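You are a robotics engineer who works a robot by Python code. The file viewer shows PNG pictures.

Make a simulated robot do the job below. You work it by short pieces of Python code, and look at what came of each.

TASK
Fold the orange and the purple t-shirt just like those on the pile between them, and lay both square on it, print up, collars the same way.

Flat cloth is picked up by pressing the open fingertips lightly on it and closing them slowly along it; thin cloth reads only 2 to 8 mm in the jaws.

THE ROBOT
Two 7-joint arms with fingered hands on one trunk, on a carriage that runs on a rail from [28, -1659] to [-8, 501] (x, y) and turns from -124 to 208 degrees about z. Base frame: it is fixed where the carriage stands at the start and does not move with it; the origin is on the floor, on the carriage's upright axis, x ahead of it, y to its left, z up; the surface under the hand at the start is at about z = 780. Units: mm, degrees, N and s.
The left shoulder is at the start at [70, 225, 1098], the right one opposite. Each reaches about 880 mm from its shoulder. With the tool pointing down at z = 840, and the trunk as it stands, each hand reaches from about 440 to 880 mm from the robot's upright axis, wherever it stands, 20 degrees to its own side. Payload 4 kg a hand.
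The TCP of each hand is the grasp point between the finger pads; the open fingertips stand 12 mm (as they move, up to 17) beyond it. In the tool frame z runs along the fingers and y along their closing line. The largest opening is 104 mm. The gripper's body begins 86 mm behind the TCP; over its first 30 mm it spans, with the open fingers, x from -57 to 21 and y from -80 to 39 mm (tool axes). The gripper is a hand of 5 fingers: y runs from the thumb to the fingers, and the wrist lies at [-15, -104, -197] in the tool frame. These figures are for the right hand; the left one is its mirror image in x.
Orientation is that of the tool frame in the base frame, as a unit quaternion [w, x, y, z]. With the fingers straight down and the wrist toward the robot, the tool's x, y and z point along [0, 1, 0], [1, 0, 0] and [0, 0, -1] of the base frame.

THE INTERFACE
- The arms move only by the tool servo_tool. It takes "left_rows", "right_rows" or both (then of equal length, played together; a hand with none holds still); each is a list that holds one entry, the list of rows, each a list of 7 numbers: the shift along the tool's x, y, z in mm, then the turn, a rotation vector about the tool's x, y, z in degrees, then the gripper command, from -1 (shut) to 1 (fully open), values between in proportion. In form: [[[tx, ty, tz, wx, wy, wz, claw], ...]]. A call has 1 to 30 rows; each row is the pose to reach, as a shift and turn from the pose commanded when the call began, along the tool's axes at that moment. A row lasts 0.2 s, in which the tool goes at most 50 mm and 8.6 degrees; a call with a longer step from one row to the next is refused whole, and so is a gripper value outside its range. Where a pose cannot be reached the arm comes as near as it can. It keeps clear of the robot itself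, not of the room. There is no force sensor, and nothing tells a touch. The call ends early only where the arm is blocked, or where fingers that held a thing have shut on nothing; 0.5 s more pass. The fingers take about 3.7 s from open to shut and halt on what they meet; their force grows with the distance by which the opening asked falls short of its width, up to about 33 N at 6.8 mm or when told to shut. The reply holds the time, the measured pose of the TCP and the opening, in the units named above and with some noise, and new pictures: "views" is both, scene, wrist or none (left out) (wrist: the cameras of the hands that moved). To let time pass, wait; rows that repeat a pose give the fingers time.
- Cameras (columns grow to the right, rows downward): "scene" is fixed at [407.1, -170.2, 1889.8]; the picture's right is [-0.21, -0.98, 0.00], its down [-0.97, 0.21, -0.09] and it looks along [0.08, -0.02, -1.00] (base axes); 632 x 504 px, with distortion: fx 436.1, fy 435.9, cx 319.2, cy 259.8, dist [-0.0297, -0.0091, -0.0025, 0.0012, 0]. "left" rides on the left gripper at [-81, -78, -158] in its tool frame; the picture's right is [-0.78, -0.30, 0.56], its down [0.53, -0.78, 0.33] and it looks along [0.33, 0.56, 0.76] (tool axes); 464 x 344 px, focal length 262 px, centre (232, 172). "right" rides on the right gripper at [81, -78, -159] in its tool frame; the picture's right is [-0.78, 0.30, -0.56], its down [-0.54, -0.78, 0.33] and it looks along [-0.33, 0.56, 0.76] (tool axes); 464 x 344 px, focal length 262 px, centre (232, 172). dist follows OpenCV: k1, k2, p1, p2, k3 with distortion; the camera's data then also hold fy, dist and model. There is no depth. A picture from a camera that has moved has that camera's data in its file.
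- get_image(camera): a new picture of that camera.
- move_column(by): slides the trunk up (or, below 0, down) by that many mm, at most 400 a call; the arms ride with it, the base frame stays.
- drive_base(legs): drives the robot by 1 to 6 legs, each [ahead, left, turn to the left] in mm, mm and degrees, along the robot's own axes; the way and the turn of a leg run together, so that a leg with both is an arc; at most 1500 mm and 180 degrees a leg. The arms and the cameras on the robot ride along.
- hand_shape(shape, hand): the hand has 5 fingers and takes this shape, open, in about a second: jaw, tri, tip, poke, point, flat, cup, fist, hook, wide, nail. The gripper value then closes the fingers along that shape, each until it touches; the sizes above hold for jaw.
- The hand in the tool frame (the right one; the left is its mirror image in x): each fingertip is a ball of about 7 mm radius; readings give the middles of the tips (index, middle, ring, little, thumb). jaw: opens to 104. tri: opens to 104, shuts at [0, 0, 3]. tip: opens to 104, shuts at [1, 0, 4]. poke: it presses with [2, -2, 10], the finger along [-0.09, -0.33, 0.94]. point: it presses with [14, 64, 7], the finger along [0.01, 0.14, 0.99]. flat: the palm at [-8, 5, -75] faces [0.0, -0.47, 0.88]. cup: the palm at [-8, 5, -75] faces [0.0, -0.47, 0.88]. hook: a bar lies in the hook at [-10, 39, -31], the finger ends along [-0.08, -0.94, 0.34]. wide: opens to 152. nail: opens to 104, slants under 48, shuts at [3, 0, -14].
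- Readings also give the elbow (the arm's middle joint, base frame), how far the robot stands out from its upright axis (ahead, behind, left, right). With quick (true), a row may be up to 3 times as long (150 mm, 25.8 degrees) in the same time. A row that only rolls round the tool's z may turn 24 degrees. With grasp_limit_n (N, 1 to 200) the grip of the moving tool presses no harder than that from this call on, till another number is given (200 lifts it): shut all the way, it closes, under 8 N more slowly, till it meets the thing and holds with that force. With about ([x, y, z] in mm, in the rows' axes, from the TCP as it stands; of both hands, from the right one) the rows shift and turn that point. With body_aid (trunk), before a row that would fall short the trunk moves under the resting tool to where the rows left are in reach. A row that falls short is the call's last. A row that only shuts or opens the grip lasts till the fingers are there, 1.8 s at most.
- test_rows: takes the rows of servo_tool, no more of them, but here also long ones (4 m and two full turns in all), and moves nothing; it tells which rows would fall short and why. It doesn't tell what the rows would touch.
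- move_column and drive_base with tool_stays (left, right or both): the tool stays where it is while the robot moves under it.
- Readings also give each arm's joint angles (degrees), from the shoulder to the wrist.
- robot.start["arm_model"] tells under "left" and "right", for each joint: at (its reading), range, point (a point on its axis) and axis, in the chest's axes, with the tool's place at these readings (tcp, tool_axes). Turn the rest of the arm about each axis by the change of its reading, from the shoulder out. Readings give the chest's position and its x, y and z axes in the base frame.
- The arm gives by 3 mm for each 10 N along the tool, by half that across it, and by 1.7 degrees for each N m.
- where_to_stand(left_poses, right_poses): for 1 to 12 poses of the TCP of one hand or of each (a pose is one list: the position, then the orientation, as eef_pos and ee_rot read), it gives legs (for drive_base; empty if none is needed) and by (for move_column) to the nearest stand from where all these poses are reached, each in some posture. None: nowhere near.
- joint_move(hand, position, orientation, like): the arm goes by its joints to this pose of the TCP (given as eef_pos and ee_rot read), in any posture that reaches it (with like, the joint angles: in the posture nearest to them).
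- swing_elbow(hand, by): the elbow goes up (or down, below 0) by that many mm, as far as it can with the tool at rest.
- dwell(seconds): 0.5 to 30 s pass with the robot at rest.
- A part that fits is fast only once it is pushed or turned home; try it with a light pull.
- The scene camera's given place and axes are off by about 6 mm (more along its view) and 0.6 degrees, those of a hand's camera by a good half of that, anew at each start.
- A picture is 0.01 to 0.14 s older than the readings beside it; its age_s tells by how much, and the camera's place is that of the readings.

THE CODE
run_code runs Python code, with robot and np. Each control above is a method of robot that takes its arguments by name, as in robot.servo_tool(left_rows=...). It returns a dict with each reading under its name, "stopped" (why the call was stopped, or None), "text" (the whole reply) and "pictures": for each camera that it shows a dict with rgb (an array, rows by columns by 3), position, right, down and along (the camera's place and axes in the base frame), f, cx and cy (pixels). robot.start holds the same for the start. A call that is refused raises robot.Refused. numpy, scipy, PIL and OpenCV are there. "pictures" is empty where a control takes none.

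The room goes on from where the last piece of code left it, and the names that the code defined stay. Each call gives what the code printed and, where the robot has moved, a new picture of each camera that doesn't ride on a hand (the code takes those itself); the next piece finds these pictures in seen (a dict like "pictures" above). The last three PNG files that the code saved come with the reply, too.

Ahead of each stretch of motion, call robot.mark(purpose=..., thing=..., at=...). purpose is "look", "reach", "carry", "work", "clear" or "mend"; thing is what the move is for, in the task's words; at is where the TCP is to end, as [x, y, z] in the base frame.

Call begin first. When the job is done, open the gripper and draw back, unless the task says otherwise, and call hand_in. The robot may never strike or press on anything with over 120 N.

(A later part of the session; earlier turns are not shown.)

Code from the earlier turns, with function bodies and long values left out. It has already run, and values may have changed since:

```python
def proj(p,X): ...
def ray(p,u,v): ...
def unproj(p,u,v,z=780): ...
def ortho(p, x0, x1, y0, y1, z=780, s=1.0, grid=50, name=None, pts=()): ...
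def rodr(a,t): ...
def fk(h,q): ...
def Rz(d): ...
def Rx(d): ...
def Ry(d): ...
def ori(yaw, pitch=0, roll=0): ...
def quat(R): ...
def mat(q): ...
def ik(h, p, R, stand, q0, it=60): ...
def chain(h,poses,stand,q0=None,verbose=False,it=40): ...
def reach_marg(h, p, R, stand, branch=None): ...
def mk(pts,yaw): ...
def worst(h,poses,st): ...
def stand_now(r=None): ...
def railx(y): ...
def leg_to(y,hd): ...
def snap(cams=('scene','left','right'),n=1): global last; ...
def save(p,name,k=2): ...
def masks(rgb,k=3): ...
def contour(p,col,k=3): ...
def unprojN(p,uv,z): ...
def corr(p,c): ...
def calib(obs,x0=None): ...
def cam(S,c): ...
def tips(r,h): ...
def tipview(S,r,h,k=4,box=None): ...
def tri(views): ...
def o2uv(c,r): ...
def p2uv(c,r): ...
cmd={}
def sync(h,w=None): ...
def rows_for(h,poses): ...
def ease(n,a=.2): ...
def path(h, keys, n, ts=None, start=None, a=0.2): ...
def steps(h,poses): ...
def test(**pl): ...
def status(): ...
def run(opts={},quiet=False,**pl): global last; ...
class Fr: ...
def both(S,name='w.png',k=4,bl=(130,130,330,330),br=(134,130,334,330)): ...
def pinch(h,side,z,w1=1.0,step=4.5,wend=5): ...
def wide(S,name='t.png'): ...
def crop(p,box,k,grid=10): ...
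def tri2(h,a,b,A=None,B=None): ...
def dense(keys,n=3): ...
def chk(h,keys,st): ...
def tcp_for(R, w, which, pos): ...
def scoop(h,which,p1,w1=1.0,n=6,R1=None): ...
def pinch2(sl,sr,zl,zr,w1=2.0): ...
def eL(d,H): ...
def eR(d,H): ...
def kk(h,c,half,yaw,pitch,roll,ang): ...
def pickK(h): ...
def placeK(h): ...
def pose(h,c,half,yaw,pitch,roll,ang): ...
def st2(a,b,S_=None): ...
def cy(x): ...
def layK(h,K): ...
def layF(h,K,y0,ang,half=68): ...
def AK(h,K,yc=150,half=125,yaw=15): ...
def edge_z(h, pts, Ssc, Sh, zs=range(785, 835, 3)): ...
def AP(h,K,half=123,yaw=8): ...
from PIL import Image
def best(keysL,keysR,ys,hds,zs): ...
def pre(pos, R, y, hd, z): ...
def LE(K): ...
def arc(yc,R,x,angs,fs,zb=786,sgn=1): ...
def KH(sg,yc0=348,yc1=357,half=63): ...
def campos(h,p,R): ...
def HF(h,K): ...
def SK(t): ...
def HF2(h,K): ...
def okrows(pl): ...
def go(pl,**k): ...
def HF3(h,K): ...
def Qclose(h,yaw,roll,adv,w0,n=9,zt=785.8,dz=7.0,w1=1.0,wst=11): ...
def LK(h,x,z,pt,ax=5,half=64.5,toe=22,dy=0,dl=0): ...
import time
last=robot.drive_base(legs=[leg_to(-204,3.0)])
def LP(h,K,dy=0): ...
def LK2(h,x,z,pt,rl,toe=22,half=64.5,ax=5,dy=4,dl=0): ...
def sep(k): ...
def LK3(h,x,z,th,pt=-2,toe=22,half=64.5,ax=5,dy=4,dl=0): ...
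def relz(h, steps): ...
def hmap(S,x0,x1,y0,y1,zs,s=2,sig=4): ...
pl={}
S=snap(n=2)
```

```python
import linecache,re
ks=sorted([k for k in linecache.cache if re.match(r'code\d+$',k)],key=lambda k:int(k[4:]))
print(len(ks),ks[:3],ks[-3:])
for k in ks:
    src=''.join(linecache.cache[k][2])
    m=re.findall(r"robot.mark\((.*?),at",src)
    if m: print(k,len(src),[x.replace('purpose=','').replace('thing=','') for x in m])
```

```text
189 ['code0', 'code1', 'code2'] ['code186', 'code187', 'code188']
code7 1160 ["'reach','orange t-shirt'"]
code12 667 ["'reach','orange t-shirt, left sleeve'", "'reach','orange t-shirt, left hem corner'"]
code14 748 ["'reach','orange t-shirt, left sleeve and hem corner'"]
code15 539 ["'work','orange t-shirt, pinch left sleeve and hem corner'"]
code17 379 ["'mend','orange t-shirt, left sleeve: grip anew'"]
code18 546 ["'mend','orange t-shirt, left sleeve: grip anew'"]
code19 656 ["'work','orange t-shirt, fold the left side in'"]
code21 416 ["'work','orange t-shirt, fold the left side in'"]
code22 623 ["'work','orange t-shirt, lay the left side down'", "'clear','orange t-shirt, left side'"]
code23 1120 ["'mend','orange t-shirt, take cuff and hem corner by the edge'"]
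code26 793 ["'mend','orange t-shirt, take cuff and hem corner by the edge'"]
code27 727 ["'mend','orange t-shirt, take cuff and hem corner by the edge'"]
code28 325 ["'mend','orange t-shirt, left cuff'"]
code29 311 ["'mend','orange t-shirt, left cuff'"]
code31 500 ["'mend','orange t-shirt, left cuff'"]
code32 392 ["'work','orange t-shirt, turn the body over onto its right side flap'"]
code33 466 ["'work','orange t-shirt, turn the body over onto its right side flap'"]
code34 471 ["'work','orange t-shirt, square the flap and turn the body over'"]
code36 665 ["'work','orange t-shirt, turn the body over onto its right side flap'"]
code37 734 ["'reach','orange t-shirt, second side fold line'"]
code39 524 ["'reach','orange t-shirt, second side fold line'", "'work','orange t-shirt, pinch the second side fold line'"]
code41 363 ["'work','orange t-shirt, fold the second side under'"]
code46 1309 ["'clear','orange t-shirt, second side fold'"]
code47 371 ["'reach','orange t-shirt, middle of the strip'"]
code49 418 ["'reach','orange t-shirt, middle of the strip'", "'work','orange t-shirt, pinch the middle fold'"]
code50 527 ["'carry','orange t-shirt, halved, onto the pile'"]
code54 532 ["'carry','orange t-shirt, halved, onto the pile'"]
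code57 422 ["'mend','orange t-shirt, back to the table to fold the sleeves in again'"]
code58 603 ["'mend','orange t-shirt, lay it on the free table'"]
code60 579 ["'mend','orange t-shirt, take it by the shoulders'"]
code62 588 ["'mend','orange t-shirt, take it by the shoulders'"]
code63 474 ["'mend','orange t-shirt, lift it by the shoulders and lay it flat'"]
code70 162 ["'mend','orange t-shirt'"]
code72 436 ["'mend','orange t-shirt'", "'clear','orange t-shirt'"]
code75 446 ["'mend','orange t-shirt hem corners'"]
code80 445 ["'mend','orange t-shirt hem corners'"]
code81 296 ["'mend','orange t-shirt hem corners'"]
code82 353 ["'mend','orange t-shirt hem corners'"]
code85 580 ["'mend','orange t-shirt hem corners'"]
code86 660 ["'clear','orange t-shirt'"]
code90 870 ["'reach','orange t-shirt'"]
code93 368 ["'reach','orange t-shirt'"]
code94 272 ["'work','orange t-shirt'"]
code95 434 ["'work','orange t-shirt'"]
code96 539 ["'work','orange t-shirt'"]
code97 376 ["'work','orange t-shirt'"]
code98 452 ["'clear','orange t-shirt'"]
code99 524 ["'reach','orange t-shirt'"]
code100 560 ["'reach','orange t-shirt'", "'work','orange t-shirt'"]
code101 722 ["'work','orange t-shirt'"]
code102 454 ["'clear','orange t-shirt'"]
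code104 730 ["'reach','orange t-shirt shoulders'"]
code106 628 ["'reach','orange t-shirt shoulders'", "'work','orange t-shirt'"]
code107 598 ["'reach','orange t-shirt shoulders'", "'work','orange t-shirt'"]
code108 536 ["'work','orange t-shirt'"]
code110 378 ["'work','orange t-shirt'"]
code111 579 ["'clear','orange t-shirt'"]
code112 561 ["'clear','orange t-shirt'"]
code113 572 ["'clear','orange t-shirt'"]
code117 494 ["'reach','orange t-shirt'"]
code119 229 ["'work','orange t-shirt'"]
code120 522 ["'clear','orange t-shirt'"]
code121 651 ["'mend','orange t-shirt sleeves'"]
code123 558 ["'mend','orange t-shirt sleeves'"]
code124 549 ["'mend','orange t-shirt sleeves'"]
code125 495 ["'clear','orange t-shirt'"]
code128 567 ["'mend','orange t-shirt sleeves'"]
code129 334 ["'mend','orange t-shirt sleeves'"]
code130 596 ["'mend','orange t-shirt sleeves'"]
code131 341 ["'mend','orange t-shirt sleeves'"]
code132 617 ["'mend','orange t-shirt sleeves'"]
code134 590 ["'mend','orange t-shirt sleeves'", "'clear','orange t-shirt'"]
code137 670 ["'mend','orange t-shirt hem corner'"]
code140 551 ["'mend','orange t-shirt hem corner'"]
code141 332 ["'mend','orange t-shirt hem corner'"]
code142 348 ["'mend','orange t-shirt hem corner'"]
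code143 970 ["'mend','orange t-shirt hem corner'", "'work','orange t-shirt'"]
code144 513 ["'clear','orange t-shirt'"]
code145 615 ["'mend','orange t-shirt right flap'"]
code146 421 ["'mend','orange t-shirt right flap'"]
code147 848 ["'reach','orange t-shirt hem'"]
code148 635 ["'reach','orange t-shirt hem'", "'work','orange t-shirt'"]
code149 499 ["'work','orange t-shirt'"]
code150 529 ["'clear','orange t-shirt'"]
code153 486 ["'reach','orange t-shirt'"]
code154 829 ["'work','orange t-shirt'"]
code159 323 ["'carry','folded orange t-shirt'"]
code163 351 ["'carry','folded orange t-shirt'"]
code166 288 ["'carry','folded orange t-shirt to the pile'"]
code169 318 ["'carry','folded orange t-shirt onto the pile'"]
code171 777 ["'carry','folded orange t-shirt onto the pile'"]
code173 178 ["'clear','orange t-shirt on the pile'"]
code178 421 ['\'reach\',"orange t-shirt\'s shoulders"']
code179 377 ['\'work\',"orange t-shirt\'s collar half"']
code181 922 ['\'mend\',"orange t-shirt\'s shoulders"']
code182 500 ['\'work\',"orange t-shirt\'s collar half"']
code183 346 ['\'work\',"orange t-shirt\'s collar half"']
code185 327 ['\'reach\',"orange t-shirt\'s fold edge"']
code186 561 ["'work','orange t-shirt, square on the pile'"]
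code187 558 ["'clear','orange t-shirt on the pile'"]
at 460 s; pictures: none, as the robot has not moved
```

```python
kL1=[((679,-353,791),(-82,-2,3)),((678,-511,918),(-82,9,3)),((677,-640,820),(-82,20,3))]
kR1=[((356,-440,791),(84,-1,3)),((355,-511,848),(84,-10,3)),((354,-566,812),(84,-22,3))]
kL2=[((668,-852,791),(-82,-2,3)),((670,-690,918),(-82,-12,3)),((672,-560,820),(-82,-24,3))]
kR2=[((351,-750,791),(84,-1,3)),((351,-684,848),(84,8,3)),((352,-628,812),(84,18,3))]
t0=time.time()
r1=best(kL1,kR1,(-380,-450,-520,-590),(-15,-22,-29,-36),(1120,1190)); print(r1[:8],time.time()-t0)
r2=best(kL2,kR2,(-520,-590,-660,-730),(-15,-22,-29,-36),(1120,1190)); print(r2[:8],time.time()-t0)
```

```text
[(29, 29, 31, -450, -22, 1120), (28, 28, 33, -380, -29, 1120), (27, 29, 27, -520, -15, 1120), (26, 33, 26, -380, -36, 1190), (26, 28, 26, -380, -36, 1120), (26, 26, 28, -520, -15, 1190), (25, 25, 31, -450, -22, 1190), (24, 33, 24, -450, -29, 1190)] 3.6547536849975586
[(28, 28, 30, -590, -22, 1120), (27, 27, 32, -520, -29, 1120), (26, 28, 26, -660, -15, 1120), (25, 38, 25, -520, -36, 1120), (25, 35, 25, -520, -36, 1190), (25, 25, 27, -660, -15, 1190), (24, 24, 31, -590, -22, 1190), (23, 39, 23, -590, -29, 1120)] 7.35232949256897
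at 460 s; pictures: none, as the robot has not moved
```

```python
r=best(kL1+[((672,-700,880),(-82,5,3))]+kL2,kR1+[((352,-680,860),(84,-10,3))]+kR2,(-420,-455,-490,-525,-560),(-18,-22,-26,-30,-34),(1120,1180)); print(r[:10])
print(stand_now(), railx(-490))
```

```text
[(19, 19, 19, -455, -34, 1120), (18, 24, 18, -490, -30, 1120), (17, 25, 17, -525, -26, 1120), (16, 25, 16, -560, -22, 1120), (16, 19, 16, -560, -22, 1180), (15, 27, 15, -490, -34, 1180), (15, 15, 19, -560, -18, 1120), (14, 28, 14, -490, -34, 1120), (14, 28, 14, -525, -30, 1180), (14, 14, 17, -525, -26, 1180)]
(4.1, -216.4, np.float64(2.94051510769612), 1373.2) 8.516666666666666
at 460 s; pictures: none, as the robot has not moved
```

```python
goal=(-490,-30,1120)
a=pre((680,-352,868),ori(-82,-2,3),*goal); b=pre((357,-440,862),ori(84,-1,3),*goal)
print(a[0],b[0])
pl={'left':path('left',[(a[0],a[1],24)],16),'right':path('right',[(b[0],b[1],24)],16)}
r=test(**pl)
print([round(np.linalg.norm(campos('left',*u[:2])-campos('right',*v[:2]))) for u,v in zip(pl['left'],pl['right'])])
print([round(np.linalg.norm(u[0]-v[0])) for u,v in zip(pl['left'],pl['right'])])
```

```text
[ 492.59270615  264.54567571 1121.2       ] [ 269.37120542   15.05587309 1115.2       ]
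left steps (np.float64(32.7), np.float64(3.0))
right steps (np.float64(29.2), np.float64(7.1))
every row is in reach
left fingertips at the last pose, as now bent (base frame): [[501.0, 245.0, 1118.0], [514.0, 256.0, 1119.0], [526.0, 266.0, 1123.0], [539.0, 275.0, 1137.0], [479.0, 279.0, 1118.0]]
right fingertips at the last pose, as now bent (base frame): [[255.0, 28.0, 1113.0], [270.0, 36.0, 1111.0], [285.0, 45.0, 1114.0], [298.0, 53.0, 1125.0], [278.0, -4.0, 1112.0]]
[97, 111, 133, 159, 184, 209, 233, 257, 279, 300, 320, 338, 355, 369, 377, 382]
[165, 169, 176, 184, 195, 206, 218, 231, 245, 260, 274, 290, 305, 320, 330, 335]
at 460 s; pictures: scene
```

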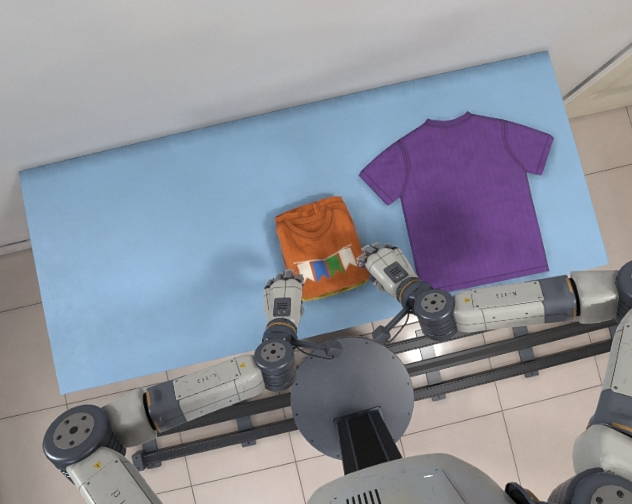

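```python
robot.mark(purpose='reach',thing='purple t-shirt, left sleeve tip and hem corner',at=[680,-352,868])
if go(pl):
    last=robot.drive_base(legs=[leg_to(-490,-30)]); print(stand_now(),last['stopped'])
    last=robot.move_column(by=float(1120-stand_now()[3])); sync('left',24); sync('right',24); status()
    S=snap(n=4); wide(S)
    cl,cr,cs=cam(S,'left'),cam(S,'right'),cam(S,'scene')
    a=ortho(cl,600,740,-430,-300,z=783,s=5,grid=20,name='a.png'); b=ortho(cr,310,450,-510,-380,z=783,s=5,grid=20,name='b.png')
    print(last['left_elbow'] if 'left_elbow' in last else [k for k in last if 'elbow' in k])
```

```text
left [492.8, 263.5, 1121.9] err [ 0.2 -1.   0.7] [-0.   0.1  0.1] w 26.4 q [99.2, 82.4, -110.2, 89.1, 123.5, -52.5, -60.3]
right [268.9, 14.0, 1115.8] err [-0.5 -1.1  0.6] [ 0.1  0.2 -0.1] w 27.3 q [91.6, -4.5, -102.2, 101.0, 101.3, -40.5, -14.0]
t 463.4 stopped None chest [4.0, -216.5, 1373.3]
(8.1, -494.3, np.float64(-30.126520595008433), 1373.2) None
left [679.5, -356.9, 869.5] err [0. 0. 0.] [0. 0. 0.] w 26.4 q [99.2, 82.5, -110.0, 89.2, 123.3, -52.6, -60.1]
right [355.7, -443.9, 863.2] err [0. 0. 0.] [0. 0. 0.] w 27.3 q [91.8, -4.4, -102.2, 101.1, 101.2, -40.5, -13.9]
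t 469.4 stopped None chest [8.2, -492.3, 1119.9]
[405.0, -75.0, 1123.0]
at 469 s; pictures: scene, t.png, a.png, b.png
```

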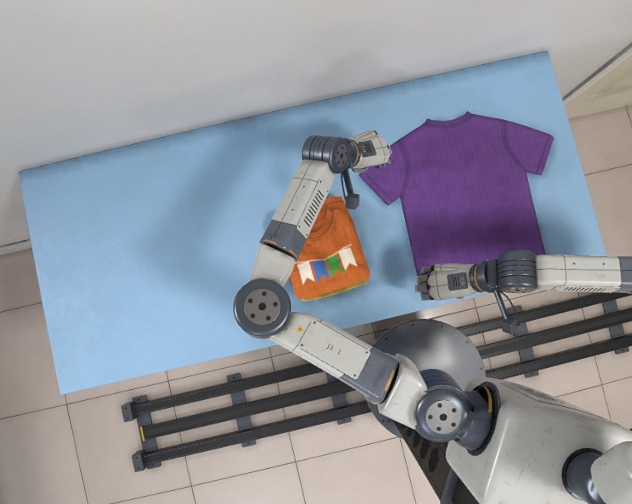

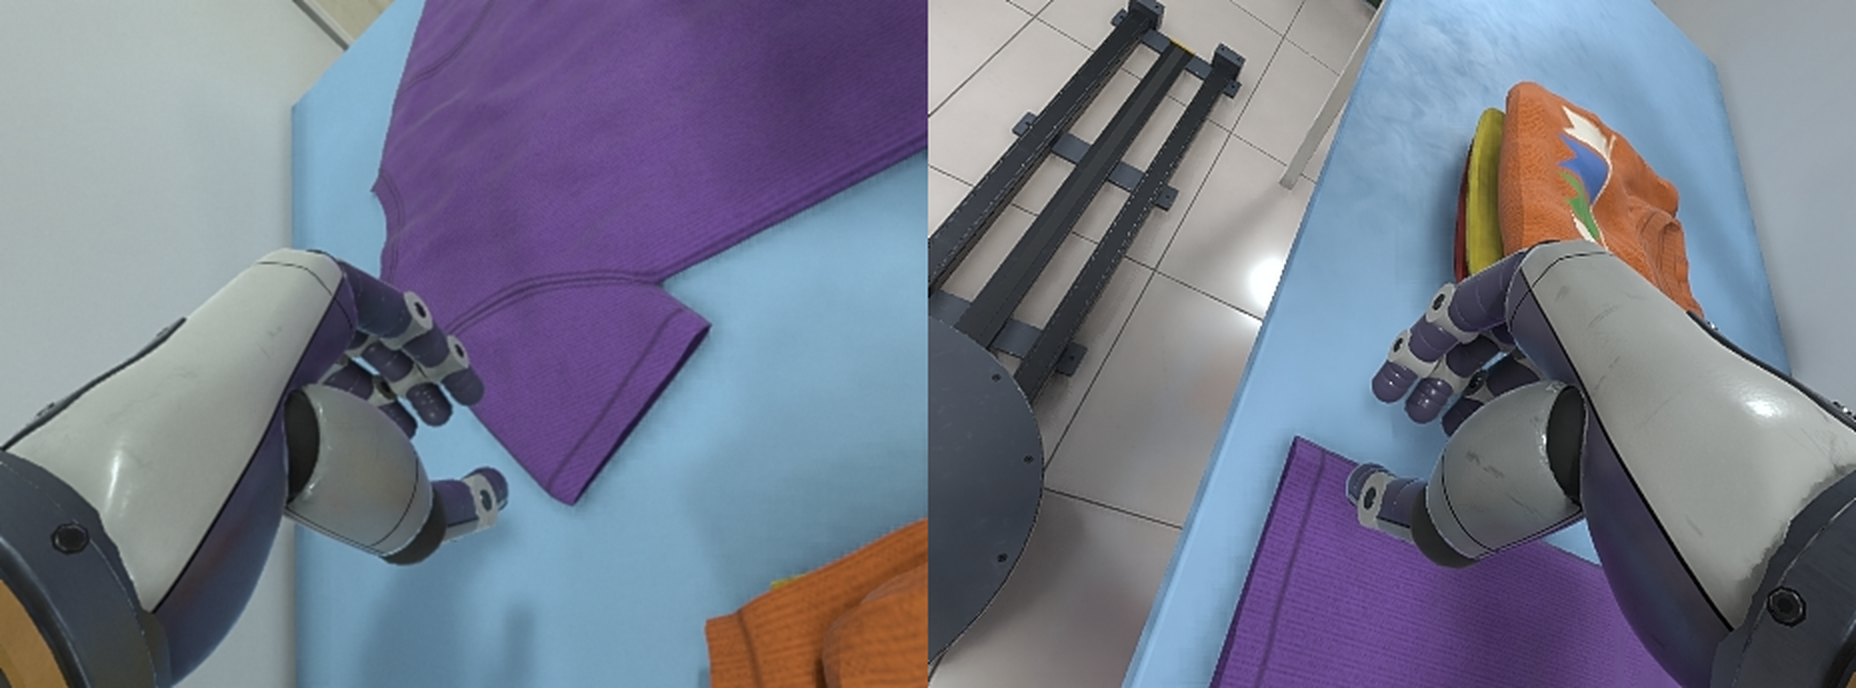

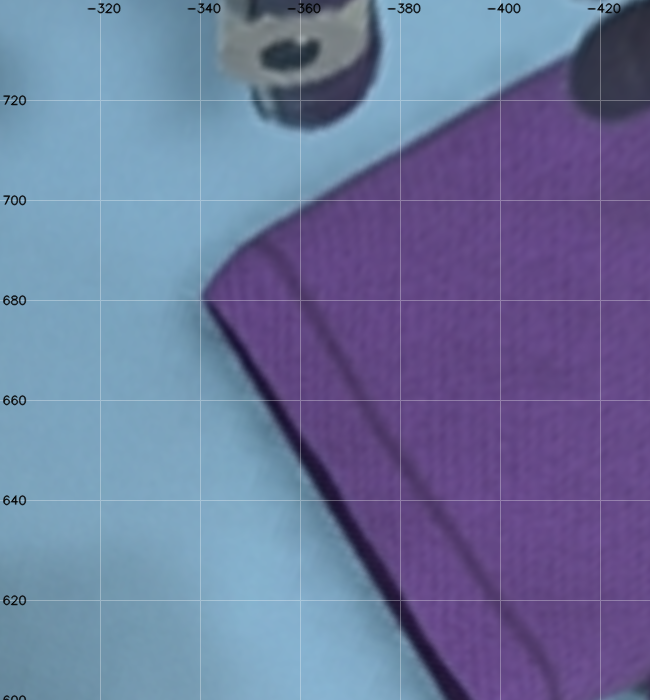

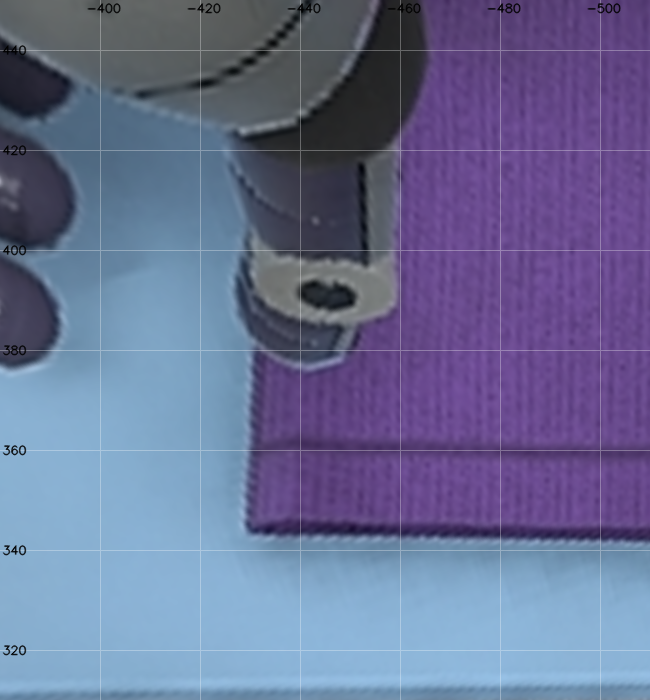

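```python
RL=ori(-82,-2.5,3); RR=ori(86,0.5,3)
pL=np.array([677,-351,791.3]); pR=np.array([358,-439.5,791.3])
robot.mark(purpose='reach',thing='purple t-shirt, left sleeve tip and hem corner',at=[677,-351,791.3])
if go({'left':path('left',[(pL+[0,0,20],RL,22),(pL,RL,22)],6,ts=[.65,1]),'right':path('right',[(pR+[0,0,20],RR,22),(pR,RR,22)],6,ts=[.65,1])}):
    S=snap(('left','right'),n=1); wide(S,'a.png')
    robot.mark(purpose='work',thing='purple t-shirt, fold the left side in',at=[678,-353,825])
    pl=pinch2(0,0,791.3,791.3,1.0)
    pl['left']+=path('left',[(pL+[1,-2,32],None,None)],3,start=pl['left'][-1]); pl['right']+=path('right',[(pR+[-2,-2,24],None,None)],3,start=pl['right'][-1])
    go(pl)
    S=snap(n=2); wide(S)
```

```text
left [676.6, -351.0, 793.2] err [-0.4  0.   1.9] [ 0.  -0.2  0.1] w 22.9 q [89.4, 80.1, -112.8, 85.8, 131.3, -42.6, -71.5]
right [357.8, -438.8, 793.2] err [-0.2  0.7  1.9] [ 0.  -0.2 -0.2] w 21.3 q [72.5, -5.0, -97.1, 95.2, 85.7, -51.8, -18.2]
t 471.0 stopped None chest [7.3, -492.3, 1120.2]
left [678.3, -352.9, 822.4] err [ 0.3  0.1 -0.9] [-0. -0. -0.] w 4.4 q [93.0, 81.5, -111.4, 87.5, 127.7, -46.3, -66.9]
right [356.2, -441.5, 814.5] err [ 0.2  0.  -0.8] [ 0.  -0.  -0.2] w 1.1 q [71.3, -4.2, -92.5, 97.3, 84.3, -56.7, -17.0]
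t 473.6 stopped None chest [8.4, -492.3, 1120.0]
at 474 s; pictures: scene, a.png, t.png
```

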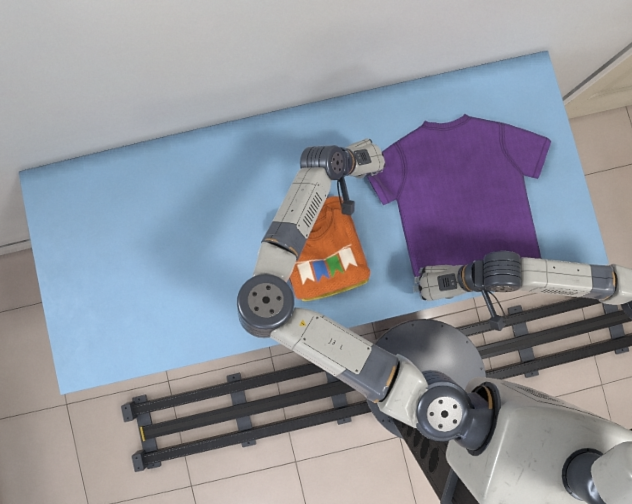

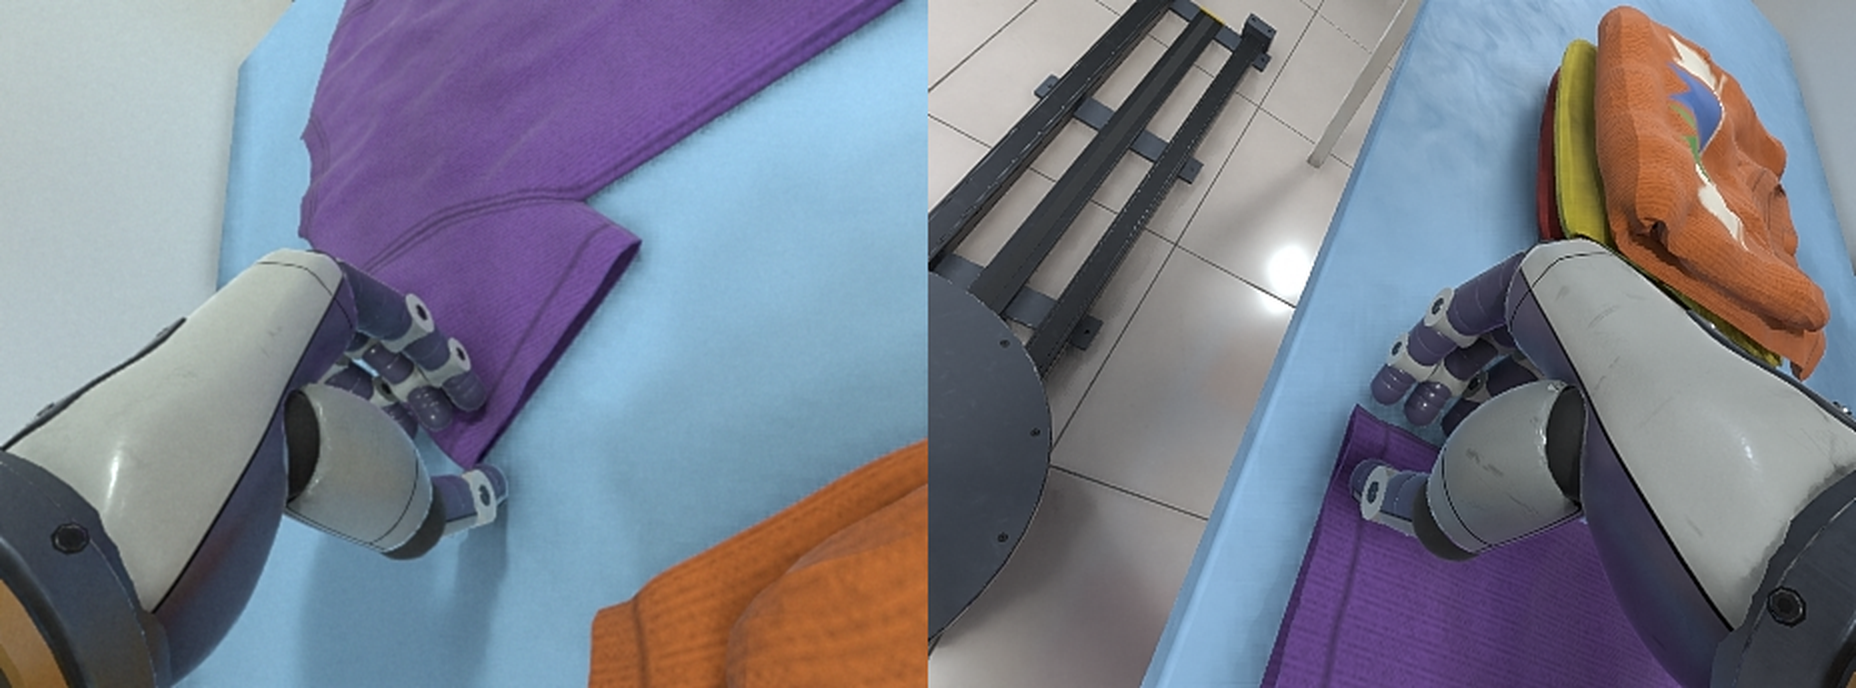

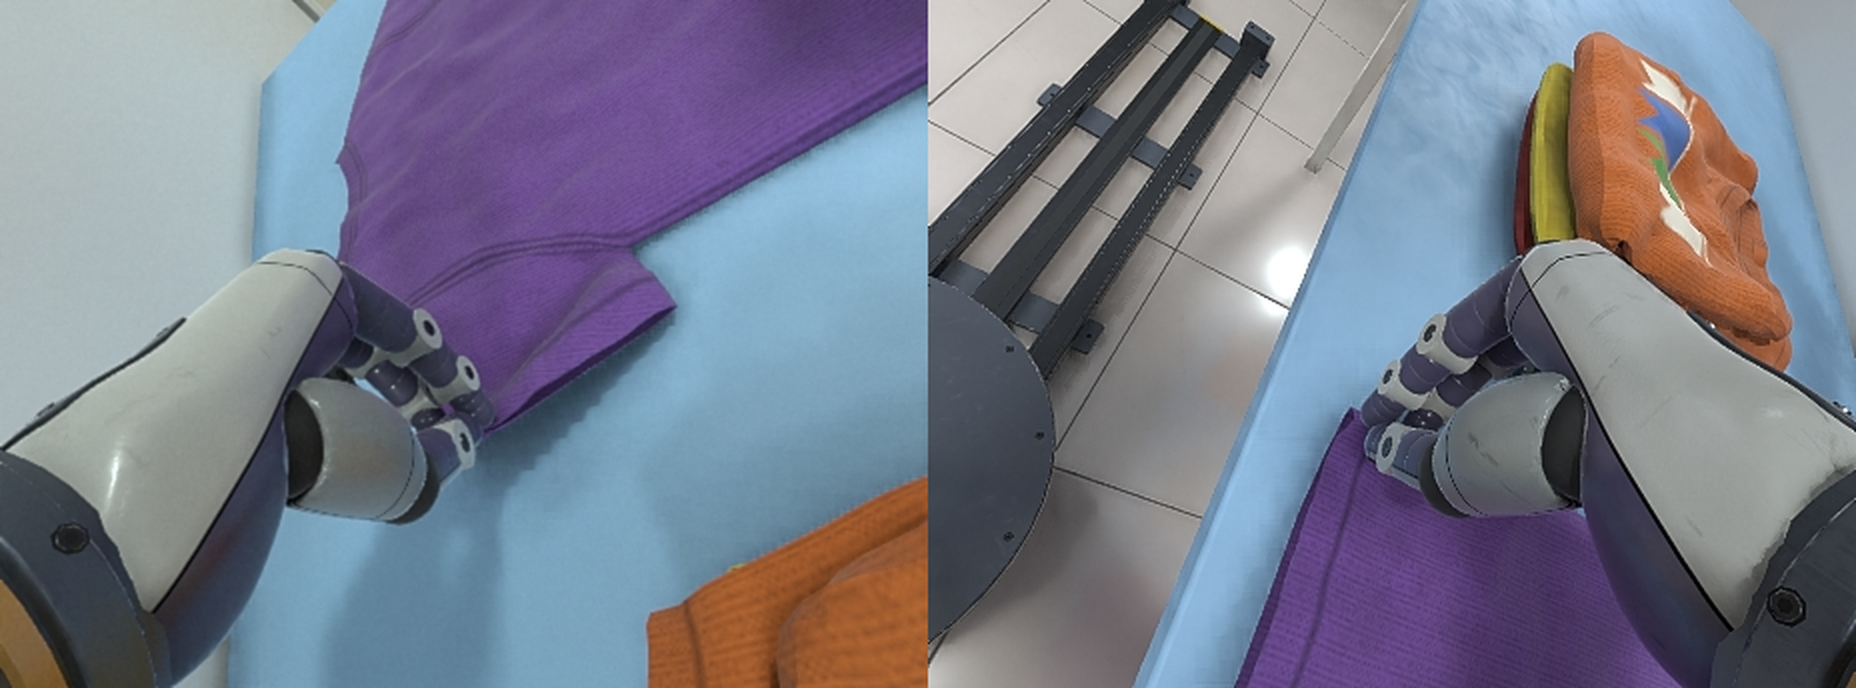

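```python
S=snap(n=5)
Image.fromarray(np.hstack([crop(S['right'],(170,160,290,270),7),crop(S['left'],(170,160,290,270),7)])).save('t.png')
ortho(cam(S,'scene'),300,860,-900,-300,z=783,s=1.7,name='o.png')
r=robot.get_image(camera='right'); print(r.get('right_width'), r['text'][:300])
```

```text
None taken
at 474 s; pictures: t.png, o.png
```

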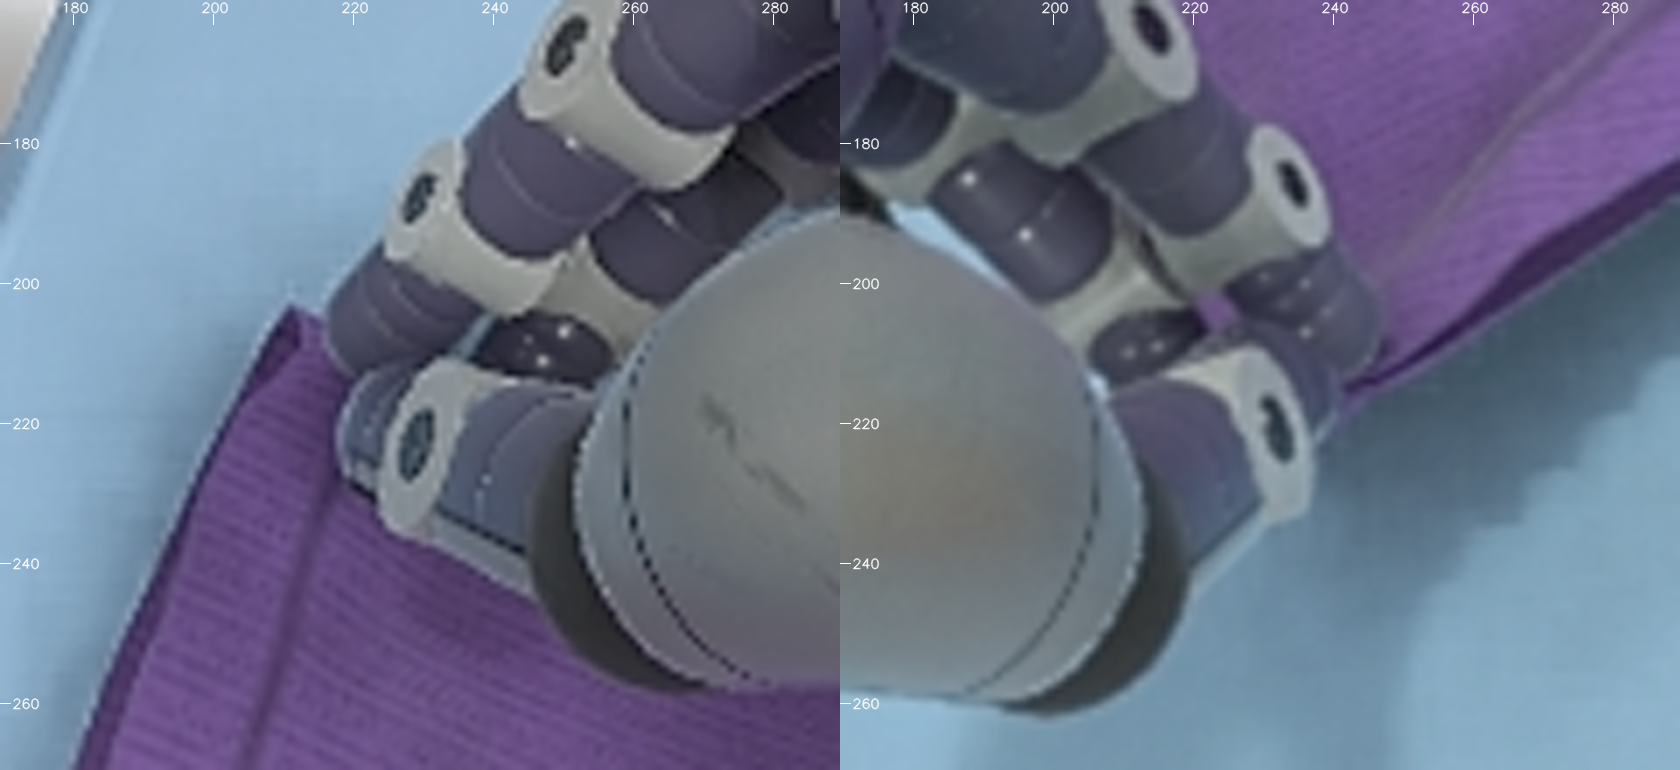

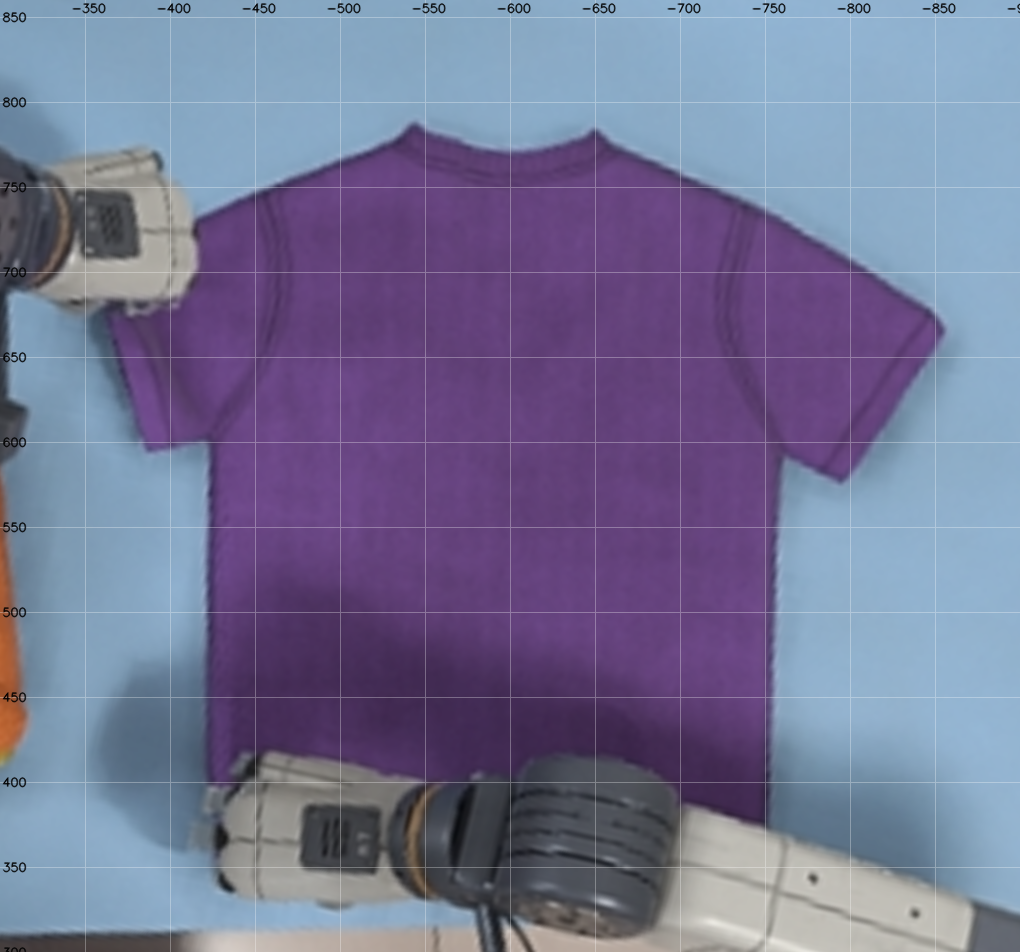

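```python
PL=arc(-507,156,676,(45,90,130),(.97,.95,.92),sgn=-1)+[np.array([671,-653,822])]
PR=arc(-499,70,355,(50,90,130),(.95,.95,.94),sgn=-1)+[np.array([353,-561,812])]
PL[1][0]=674; PL[2][0]=672
print(np.round(PL),np.round(PR))
a=[(p,ori(-82,pt,3),None) for p,pt in zip(PL,(-2,4,12,20))]
b=[(p,ori(86,pt,3),None) for p,pt in zip(PR,(-3,-9,-15,-21))]
ts=[.2,.5,.77,1]
pl={'left':path('left',a,17,ts=ts),'right':path('right',b,17,ts=ts)}
robot.mark(purpose='work',thing='purple t-shirt, fold the left side in',at=[671,-653,822])
go(pl)
S=snap(n=4); wide(S)
o=ortho(cam(S,'scene'),300,860,-900,-380,z=790,s=1.8,name='o.png')
```

```text
[[ 676. -400.  893.]
 [ 674. -507.  934.]
 [ 672. -599.  896.]
 [ 671. -653.  822.]] [[ 355. -456.  837.]
 [ 355. -499.  852.]
 [ 355. -541.  836.]
 [ 353. -561.  812.]]
left [677.5, -356.2, 830.1] err [  6.5 296.8   8.1] [-22.3  -3.2  -0. ] w 4.4 q [93.7, 81.7, -110.9, 88.2, 126.7, -47.0, -65.4]
right [355.9, -442.4, 816.5] err [  2.9 118.6   4.5] [-21.4   1.5  -0.2] w 0.0 q [71.5, -4.0, -92.4, 97.5, 84.4, -56.8, -16.9]
t 474.5 stopped stopped in row 1 (right hand): the held thing left the tool; the commanded pose is now the measured one chest [8.1, -492.4, 1120.0]
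time_s: 474.5
left_eef_pos: [677.5, -356.2, 830.1]
left_ee_rot: [0.02, 0.997, 0.07, 0.028]
left_width: 4.4
left_shape: jaw
left_fingertips: [[-7.4, 7.9, 3.2], [11.3, 6.3, 2.2], [27.2, 4.7, 1.5], [42.8, 6.5, -11.4], [-0.1, 2.4, -1.3]]
left_joint angles: [93.7, 81.7, -110.9, 88.2, 126.7, -47.0, -65.4]
left_elbow: [408.0, -78.0, 1117.0]
right_eef_pos: [355.9, -442.4, 816.5]
right_ee_rot: [-0.026, 0.037, 0.999, -0.003]
right_width: 0.0
right_shape: jaw
right_fingertips: [[7.8, 5.8, 5.4], [-11.0, 4.3, 3.3], [-28.6, 2.5, 0.1], [-42.0, 6.4, -12.4], [-0.9, -2.4, 2.0]]
right_joint angles: [71.5, -4.0, -92.4, 97.5, 84.4, -56.8, -16.9]
right_elbow: [255.0, -845.0, 1012.0]
left joints allow a turn about the tool's z of: [130.0, -30.0]
right joints allow a turn about the tool's z of: [90.0, -50.0]
trunk travel left (down, up): [-615.0, 325.0]
robot x, y, heading: [10.8, -494.5, -30.2]
stands out: [820.0, 730.0, 1100.0, 1250.0]
chest position: [8.1, -492.4, 1120.0]
chest axes: [[0.865, -0.5019, 0.0001], [0.5019, 0.865, 0.0002], [-0.0002, -0.0002, 1.0]]
stopped in row 1 (right hand): the held thing left the tool; the commanded pose is now the measured one
at 475 s; pictures: scene, t.png, o.png
```

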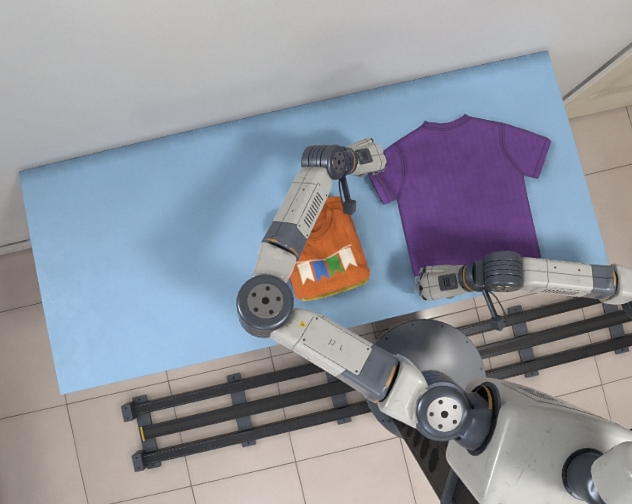

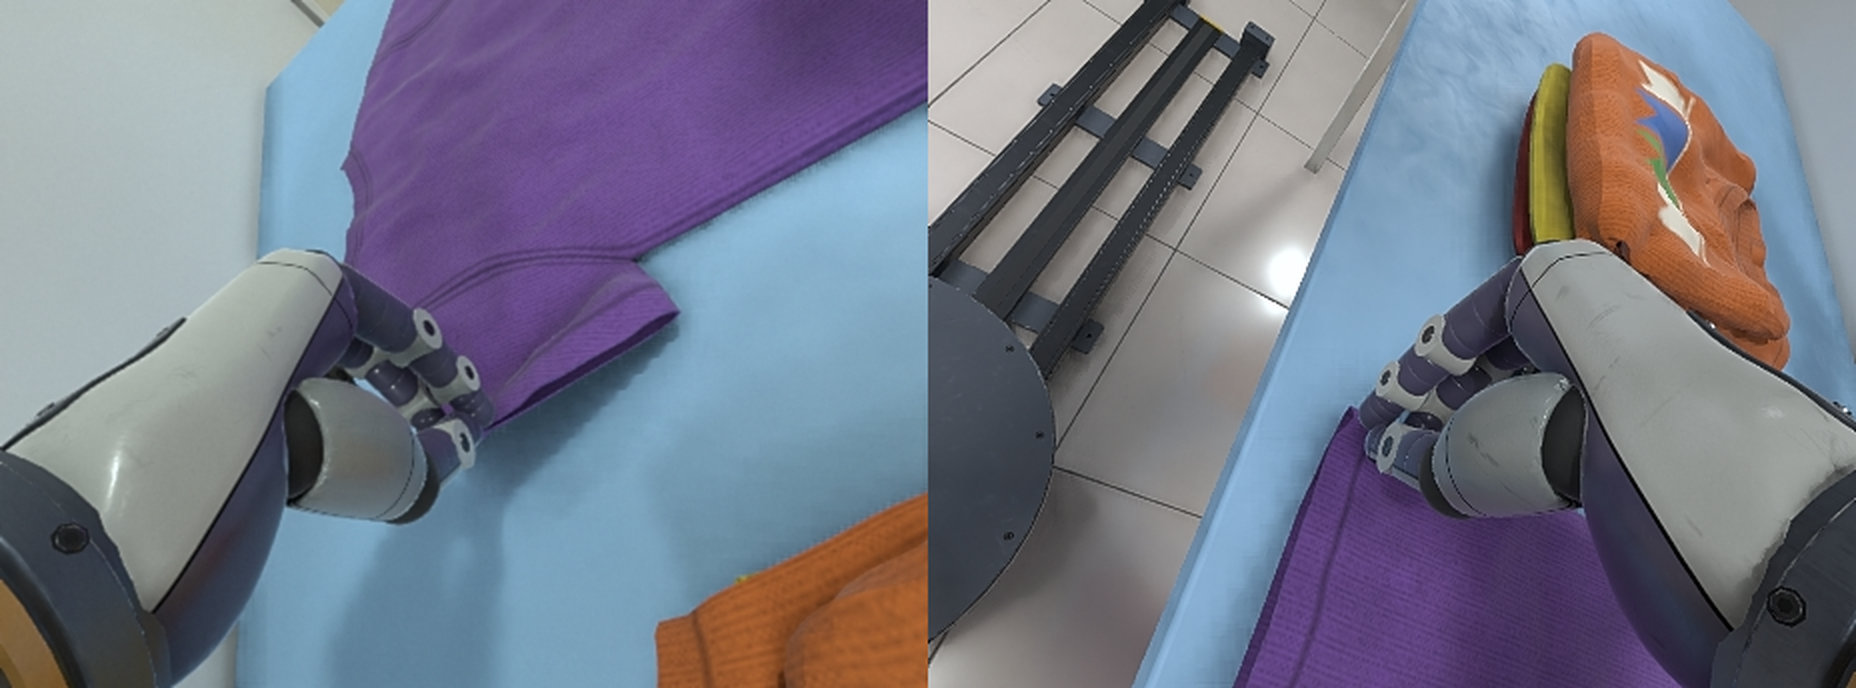

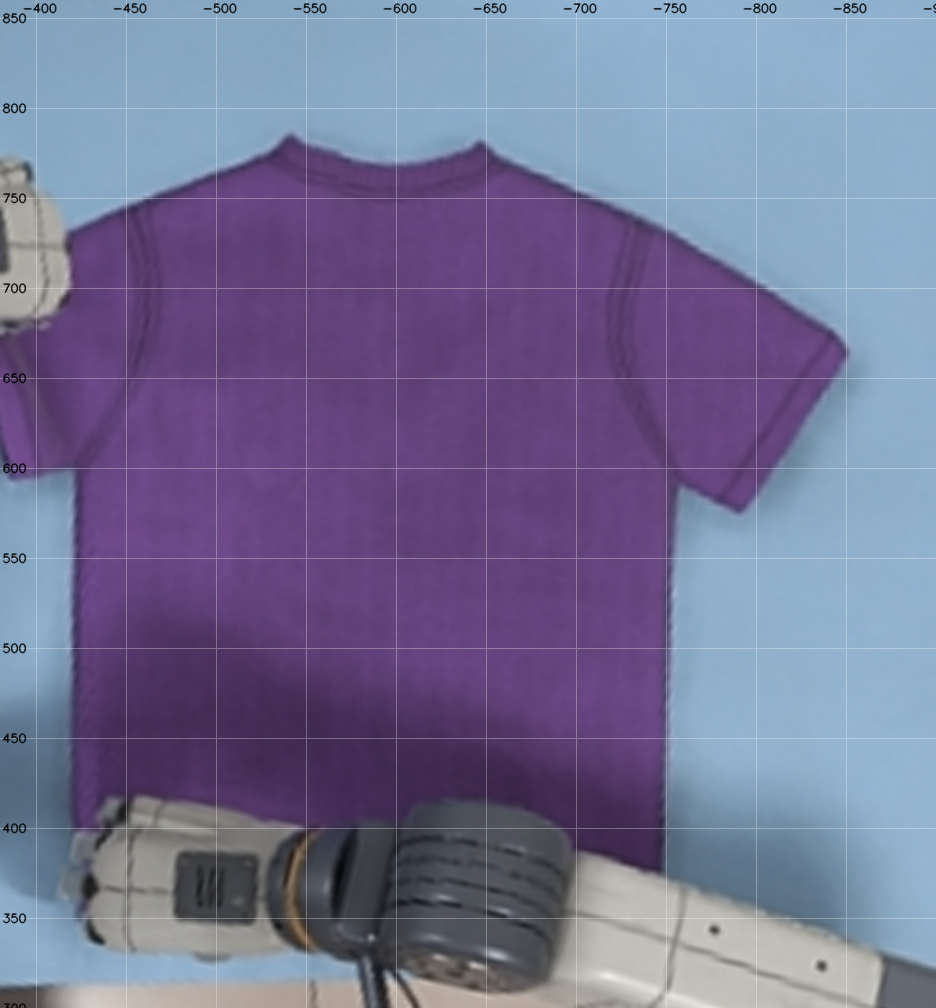

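```python
cr=cam(S,'right')
print('table corner would be at',proj(cr,np.array([341,-421,783.]))[0].round(0),proj(cr,np.array([342,-425,783.]))[0].round(0))
for z in (783,795,803,808): print(z,unproj(cr,211.5,203,z).round(0),unproj(cr,190,250,z).round(0),unproj(cr,153,343,z).round(0))
print(cmd['left'][2],cmd['right'][2])
```

```text
table corner would be at [205. 195.] [204. 199.]
783 [ 349. -425.  783.] [ 344. -469.  783.] [ 340. -532.  783.]
795 [ 345. -431.  795.] [ 340. -472.  795.] [ 336. -531.  795.]
803 [ 342. -435.  803.] [ 337. -474.  803.] [ 333. -530.  803.]
808 [ 340. -437.  808.] [ 335. -475.  808.] [ 332. -530.  808.]
1.0 1.0
at 475 s; pictures: none, as the robot has not moved
```

```python
PL=arc(-505,154,676,(45,90,130),(.96,.94,.92),sgn=-1)+[np.array([671,-650,822])]
PR=arc(-498,69,355,(55,90,130),(.93,.94,.93),sgn=-1)+[np.array([353,-559,812])]
PL[1][0]=674; PL[2][0]=672
a=[(p,ori(-82,pt,3),None) for p,pt in zip(PL,(-2,4,12,20))]
b=[(p,ori(86,pt,3),None) for p,pt in zip(PR,(-3,-9,-15,-21))]
ts=[.2,.5,.77,1]
pl={'left':path('left',a,17,ts=ts),'right':path('right',b,17,ts=ts)}
robot.mark(purpose='work',thing='purple t-shirt, fold the left side in',at=[671,-650,822])
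go(pl)
S=snap(n=4); wide(S)
o=ortho(cam(S,'scene'),300,860,-900,-380,z=790,s=1.8,name='o.png')
```

```text
left [671.4, -649.7, 821.2] err [ 0.4  0.3 -0.8] [-0.1 -0.2  0.1] w 4.4 q [94.6, 30.1, -113.7, 67.2, 105.7, -55.0, -20.4]
right [353.2, -559.2, 811.5] err [ 0.2 -0.2 -0.5] [ 0.1 -0.1 -0.1] w 0.0 q [56.4, 21.9, -79.4, 103.2, 103.7, -53.2, -52.4]
t 478.3 stopped None chest [8.3, -492.3, 1120.7]
at 478 s; pictures: scene, t.png, o.png
```

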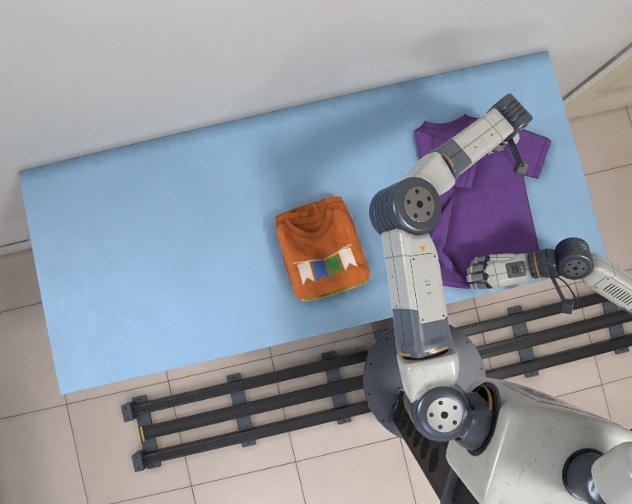

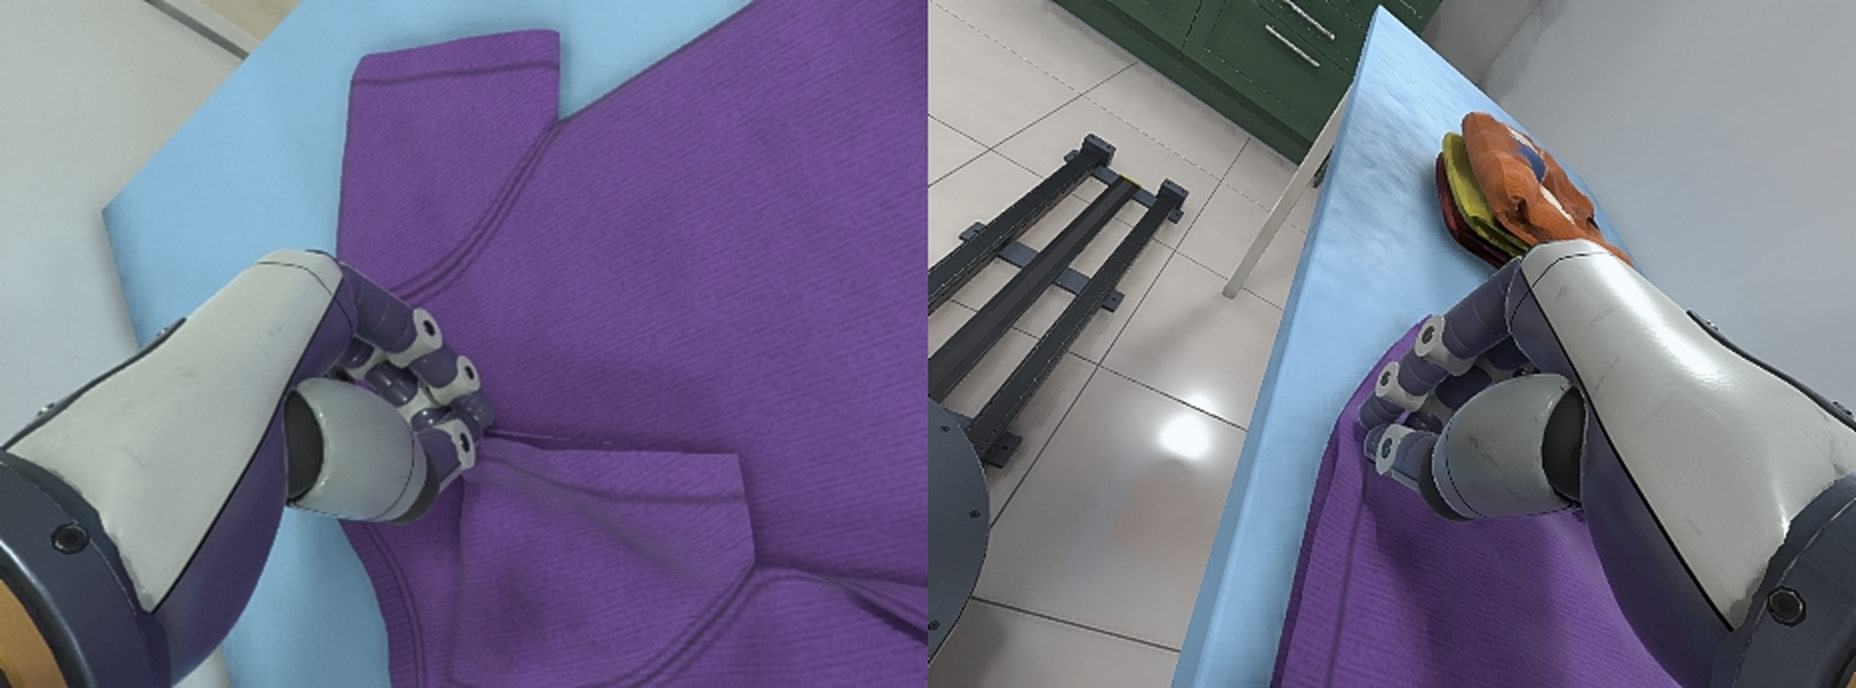

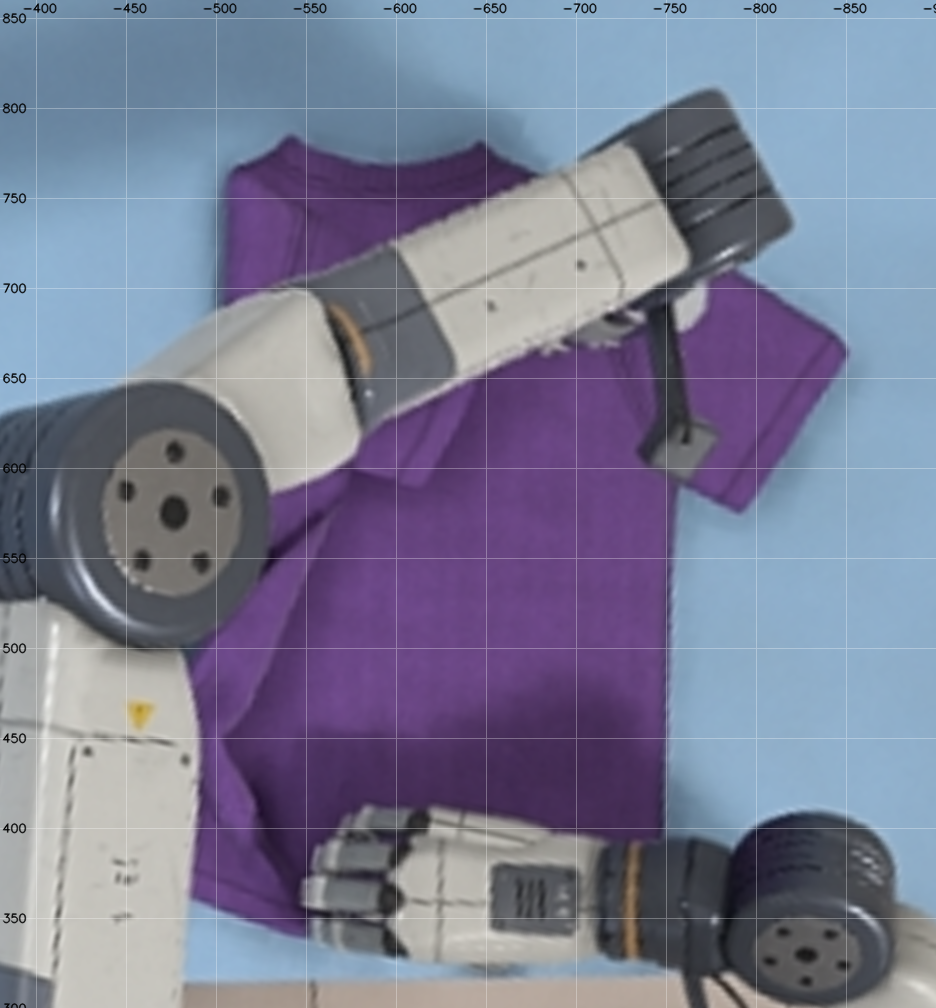

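```python
S=snap(n=8)
Image.fromarray(crop(S['scene'],(400,170,530,310),8)).save('a.png')
Image.fromarray(crop(S['right'],(150,130,400,344),5)).save('b.png')
o=ortho(cam(S,'left'),440,720,-700,-480,z=790,s=4,grid=20,name='o.png')
```

```text
at 478 s; pictures: a.png, b.png, o.png
```

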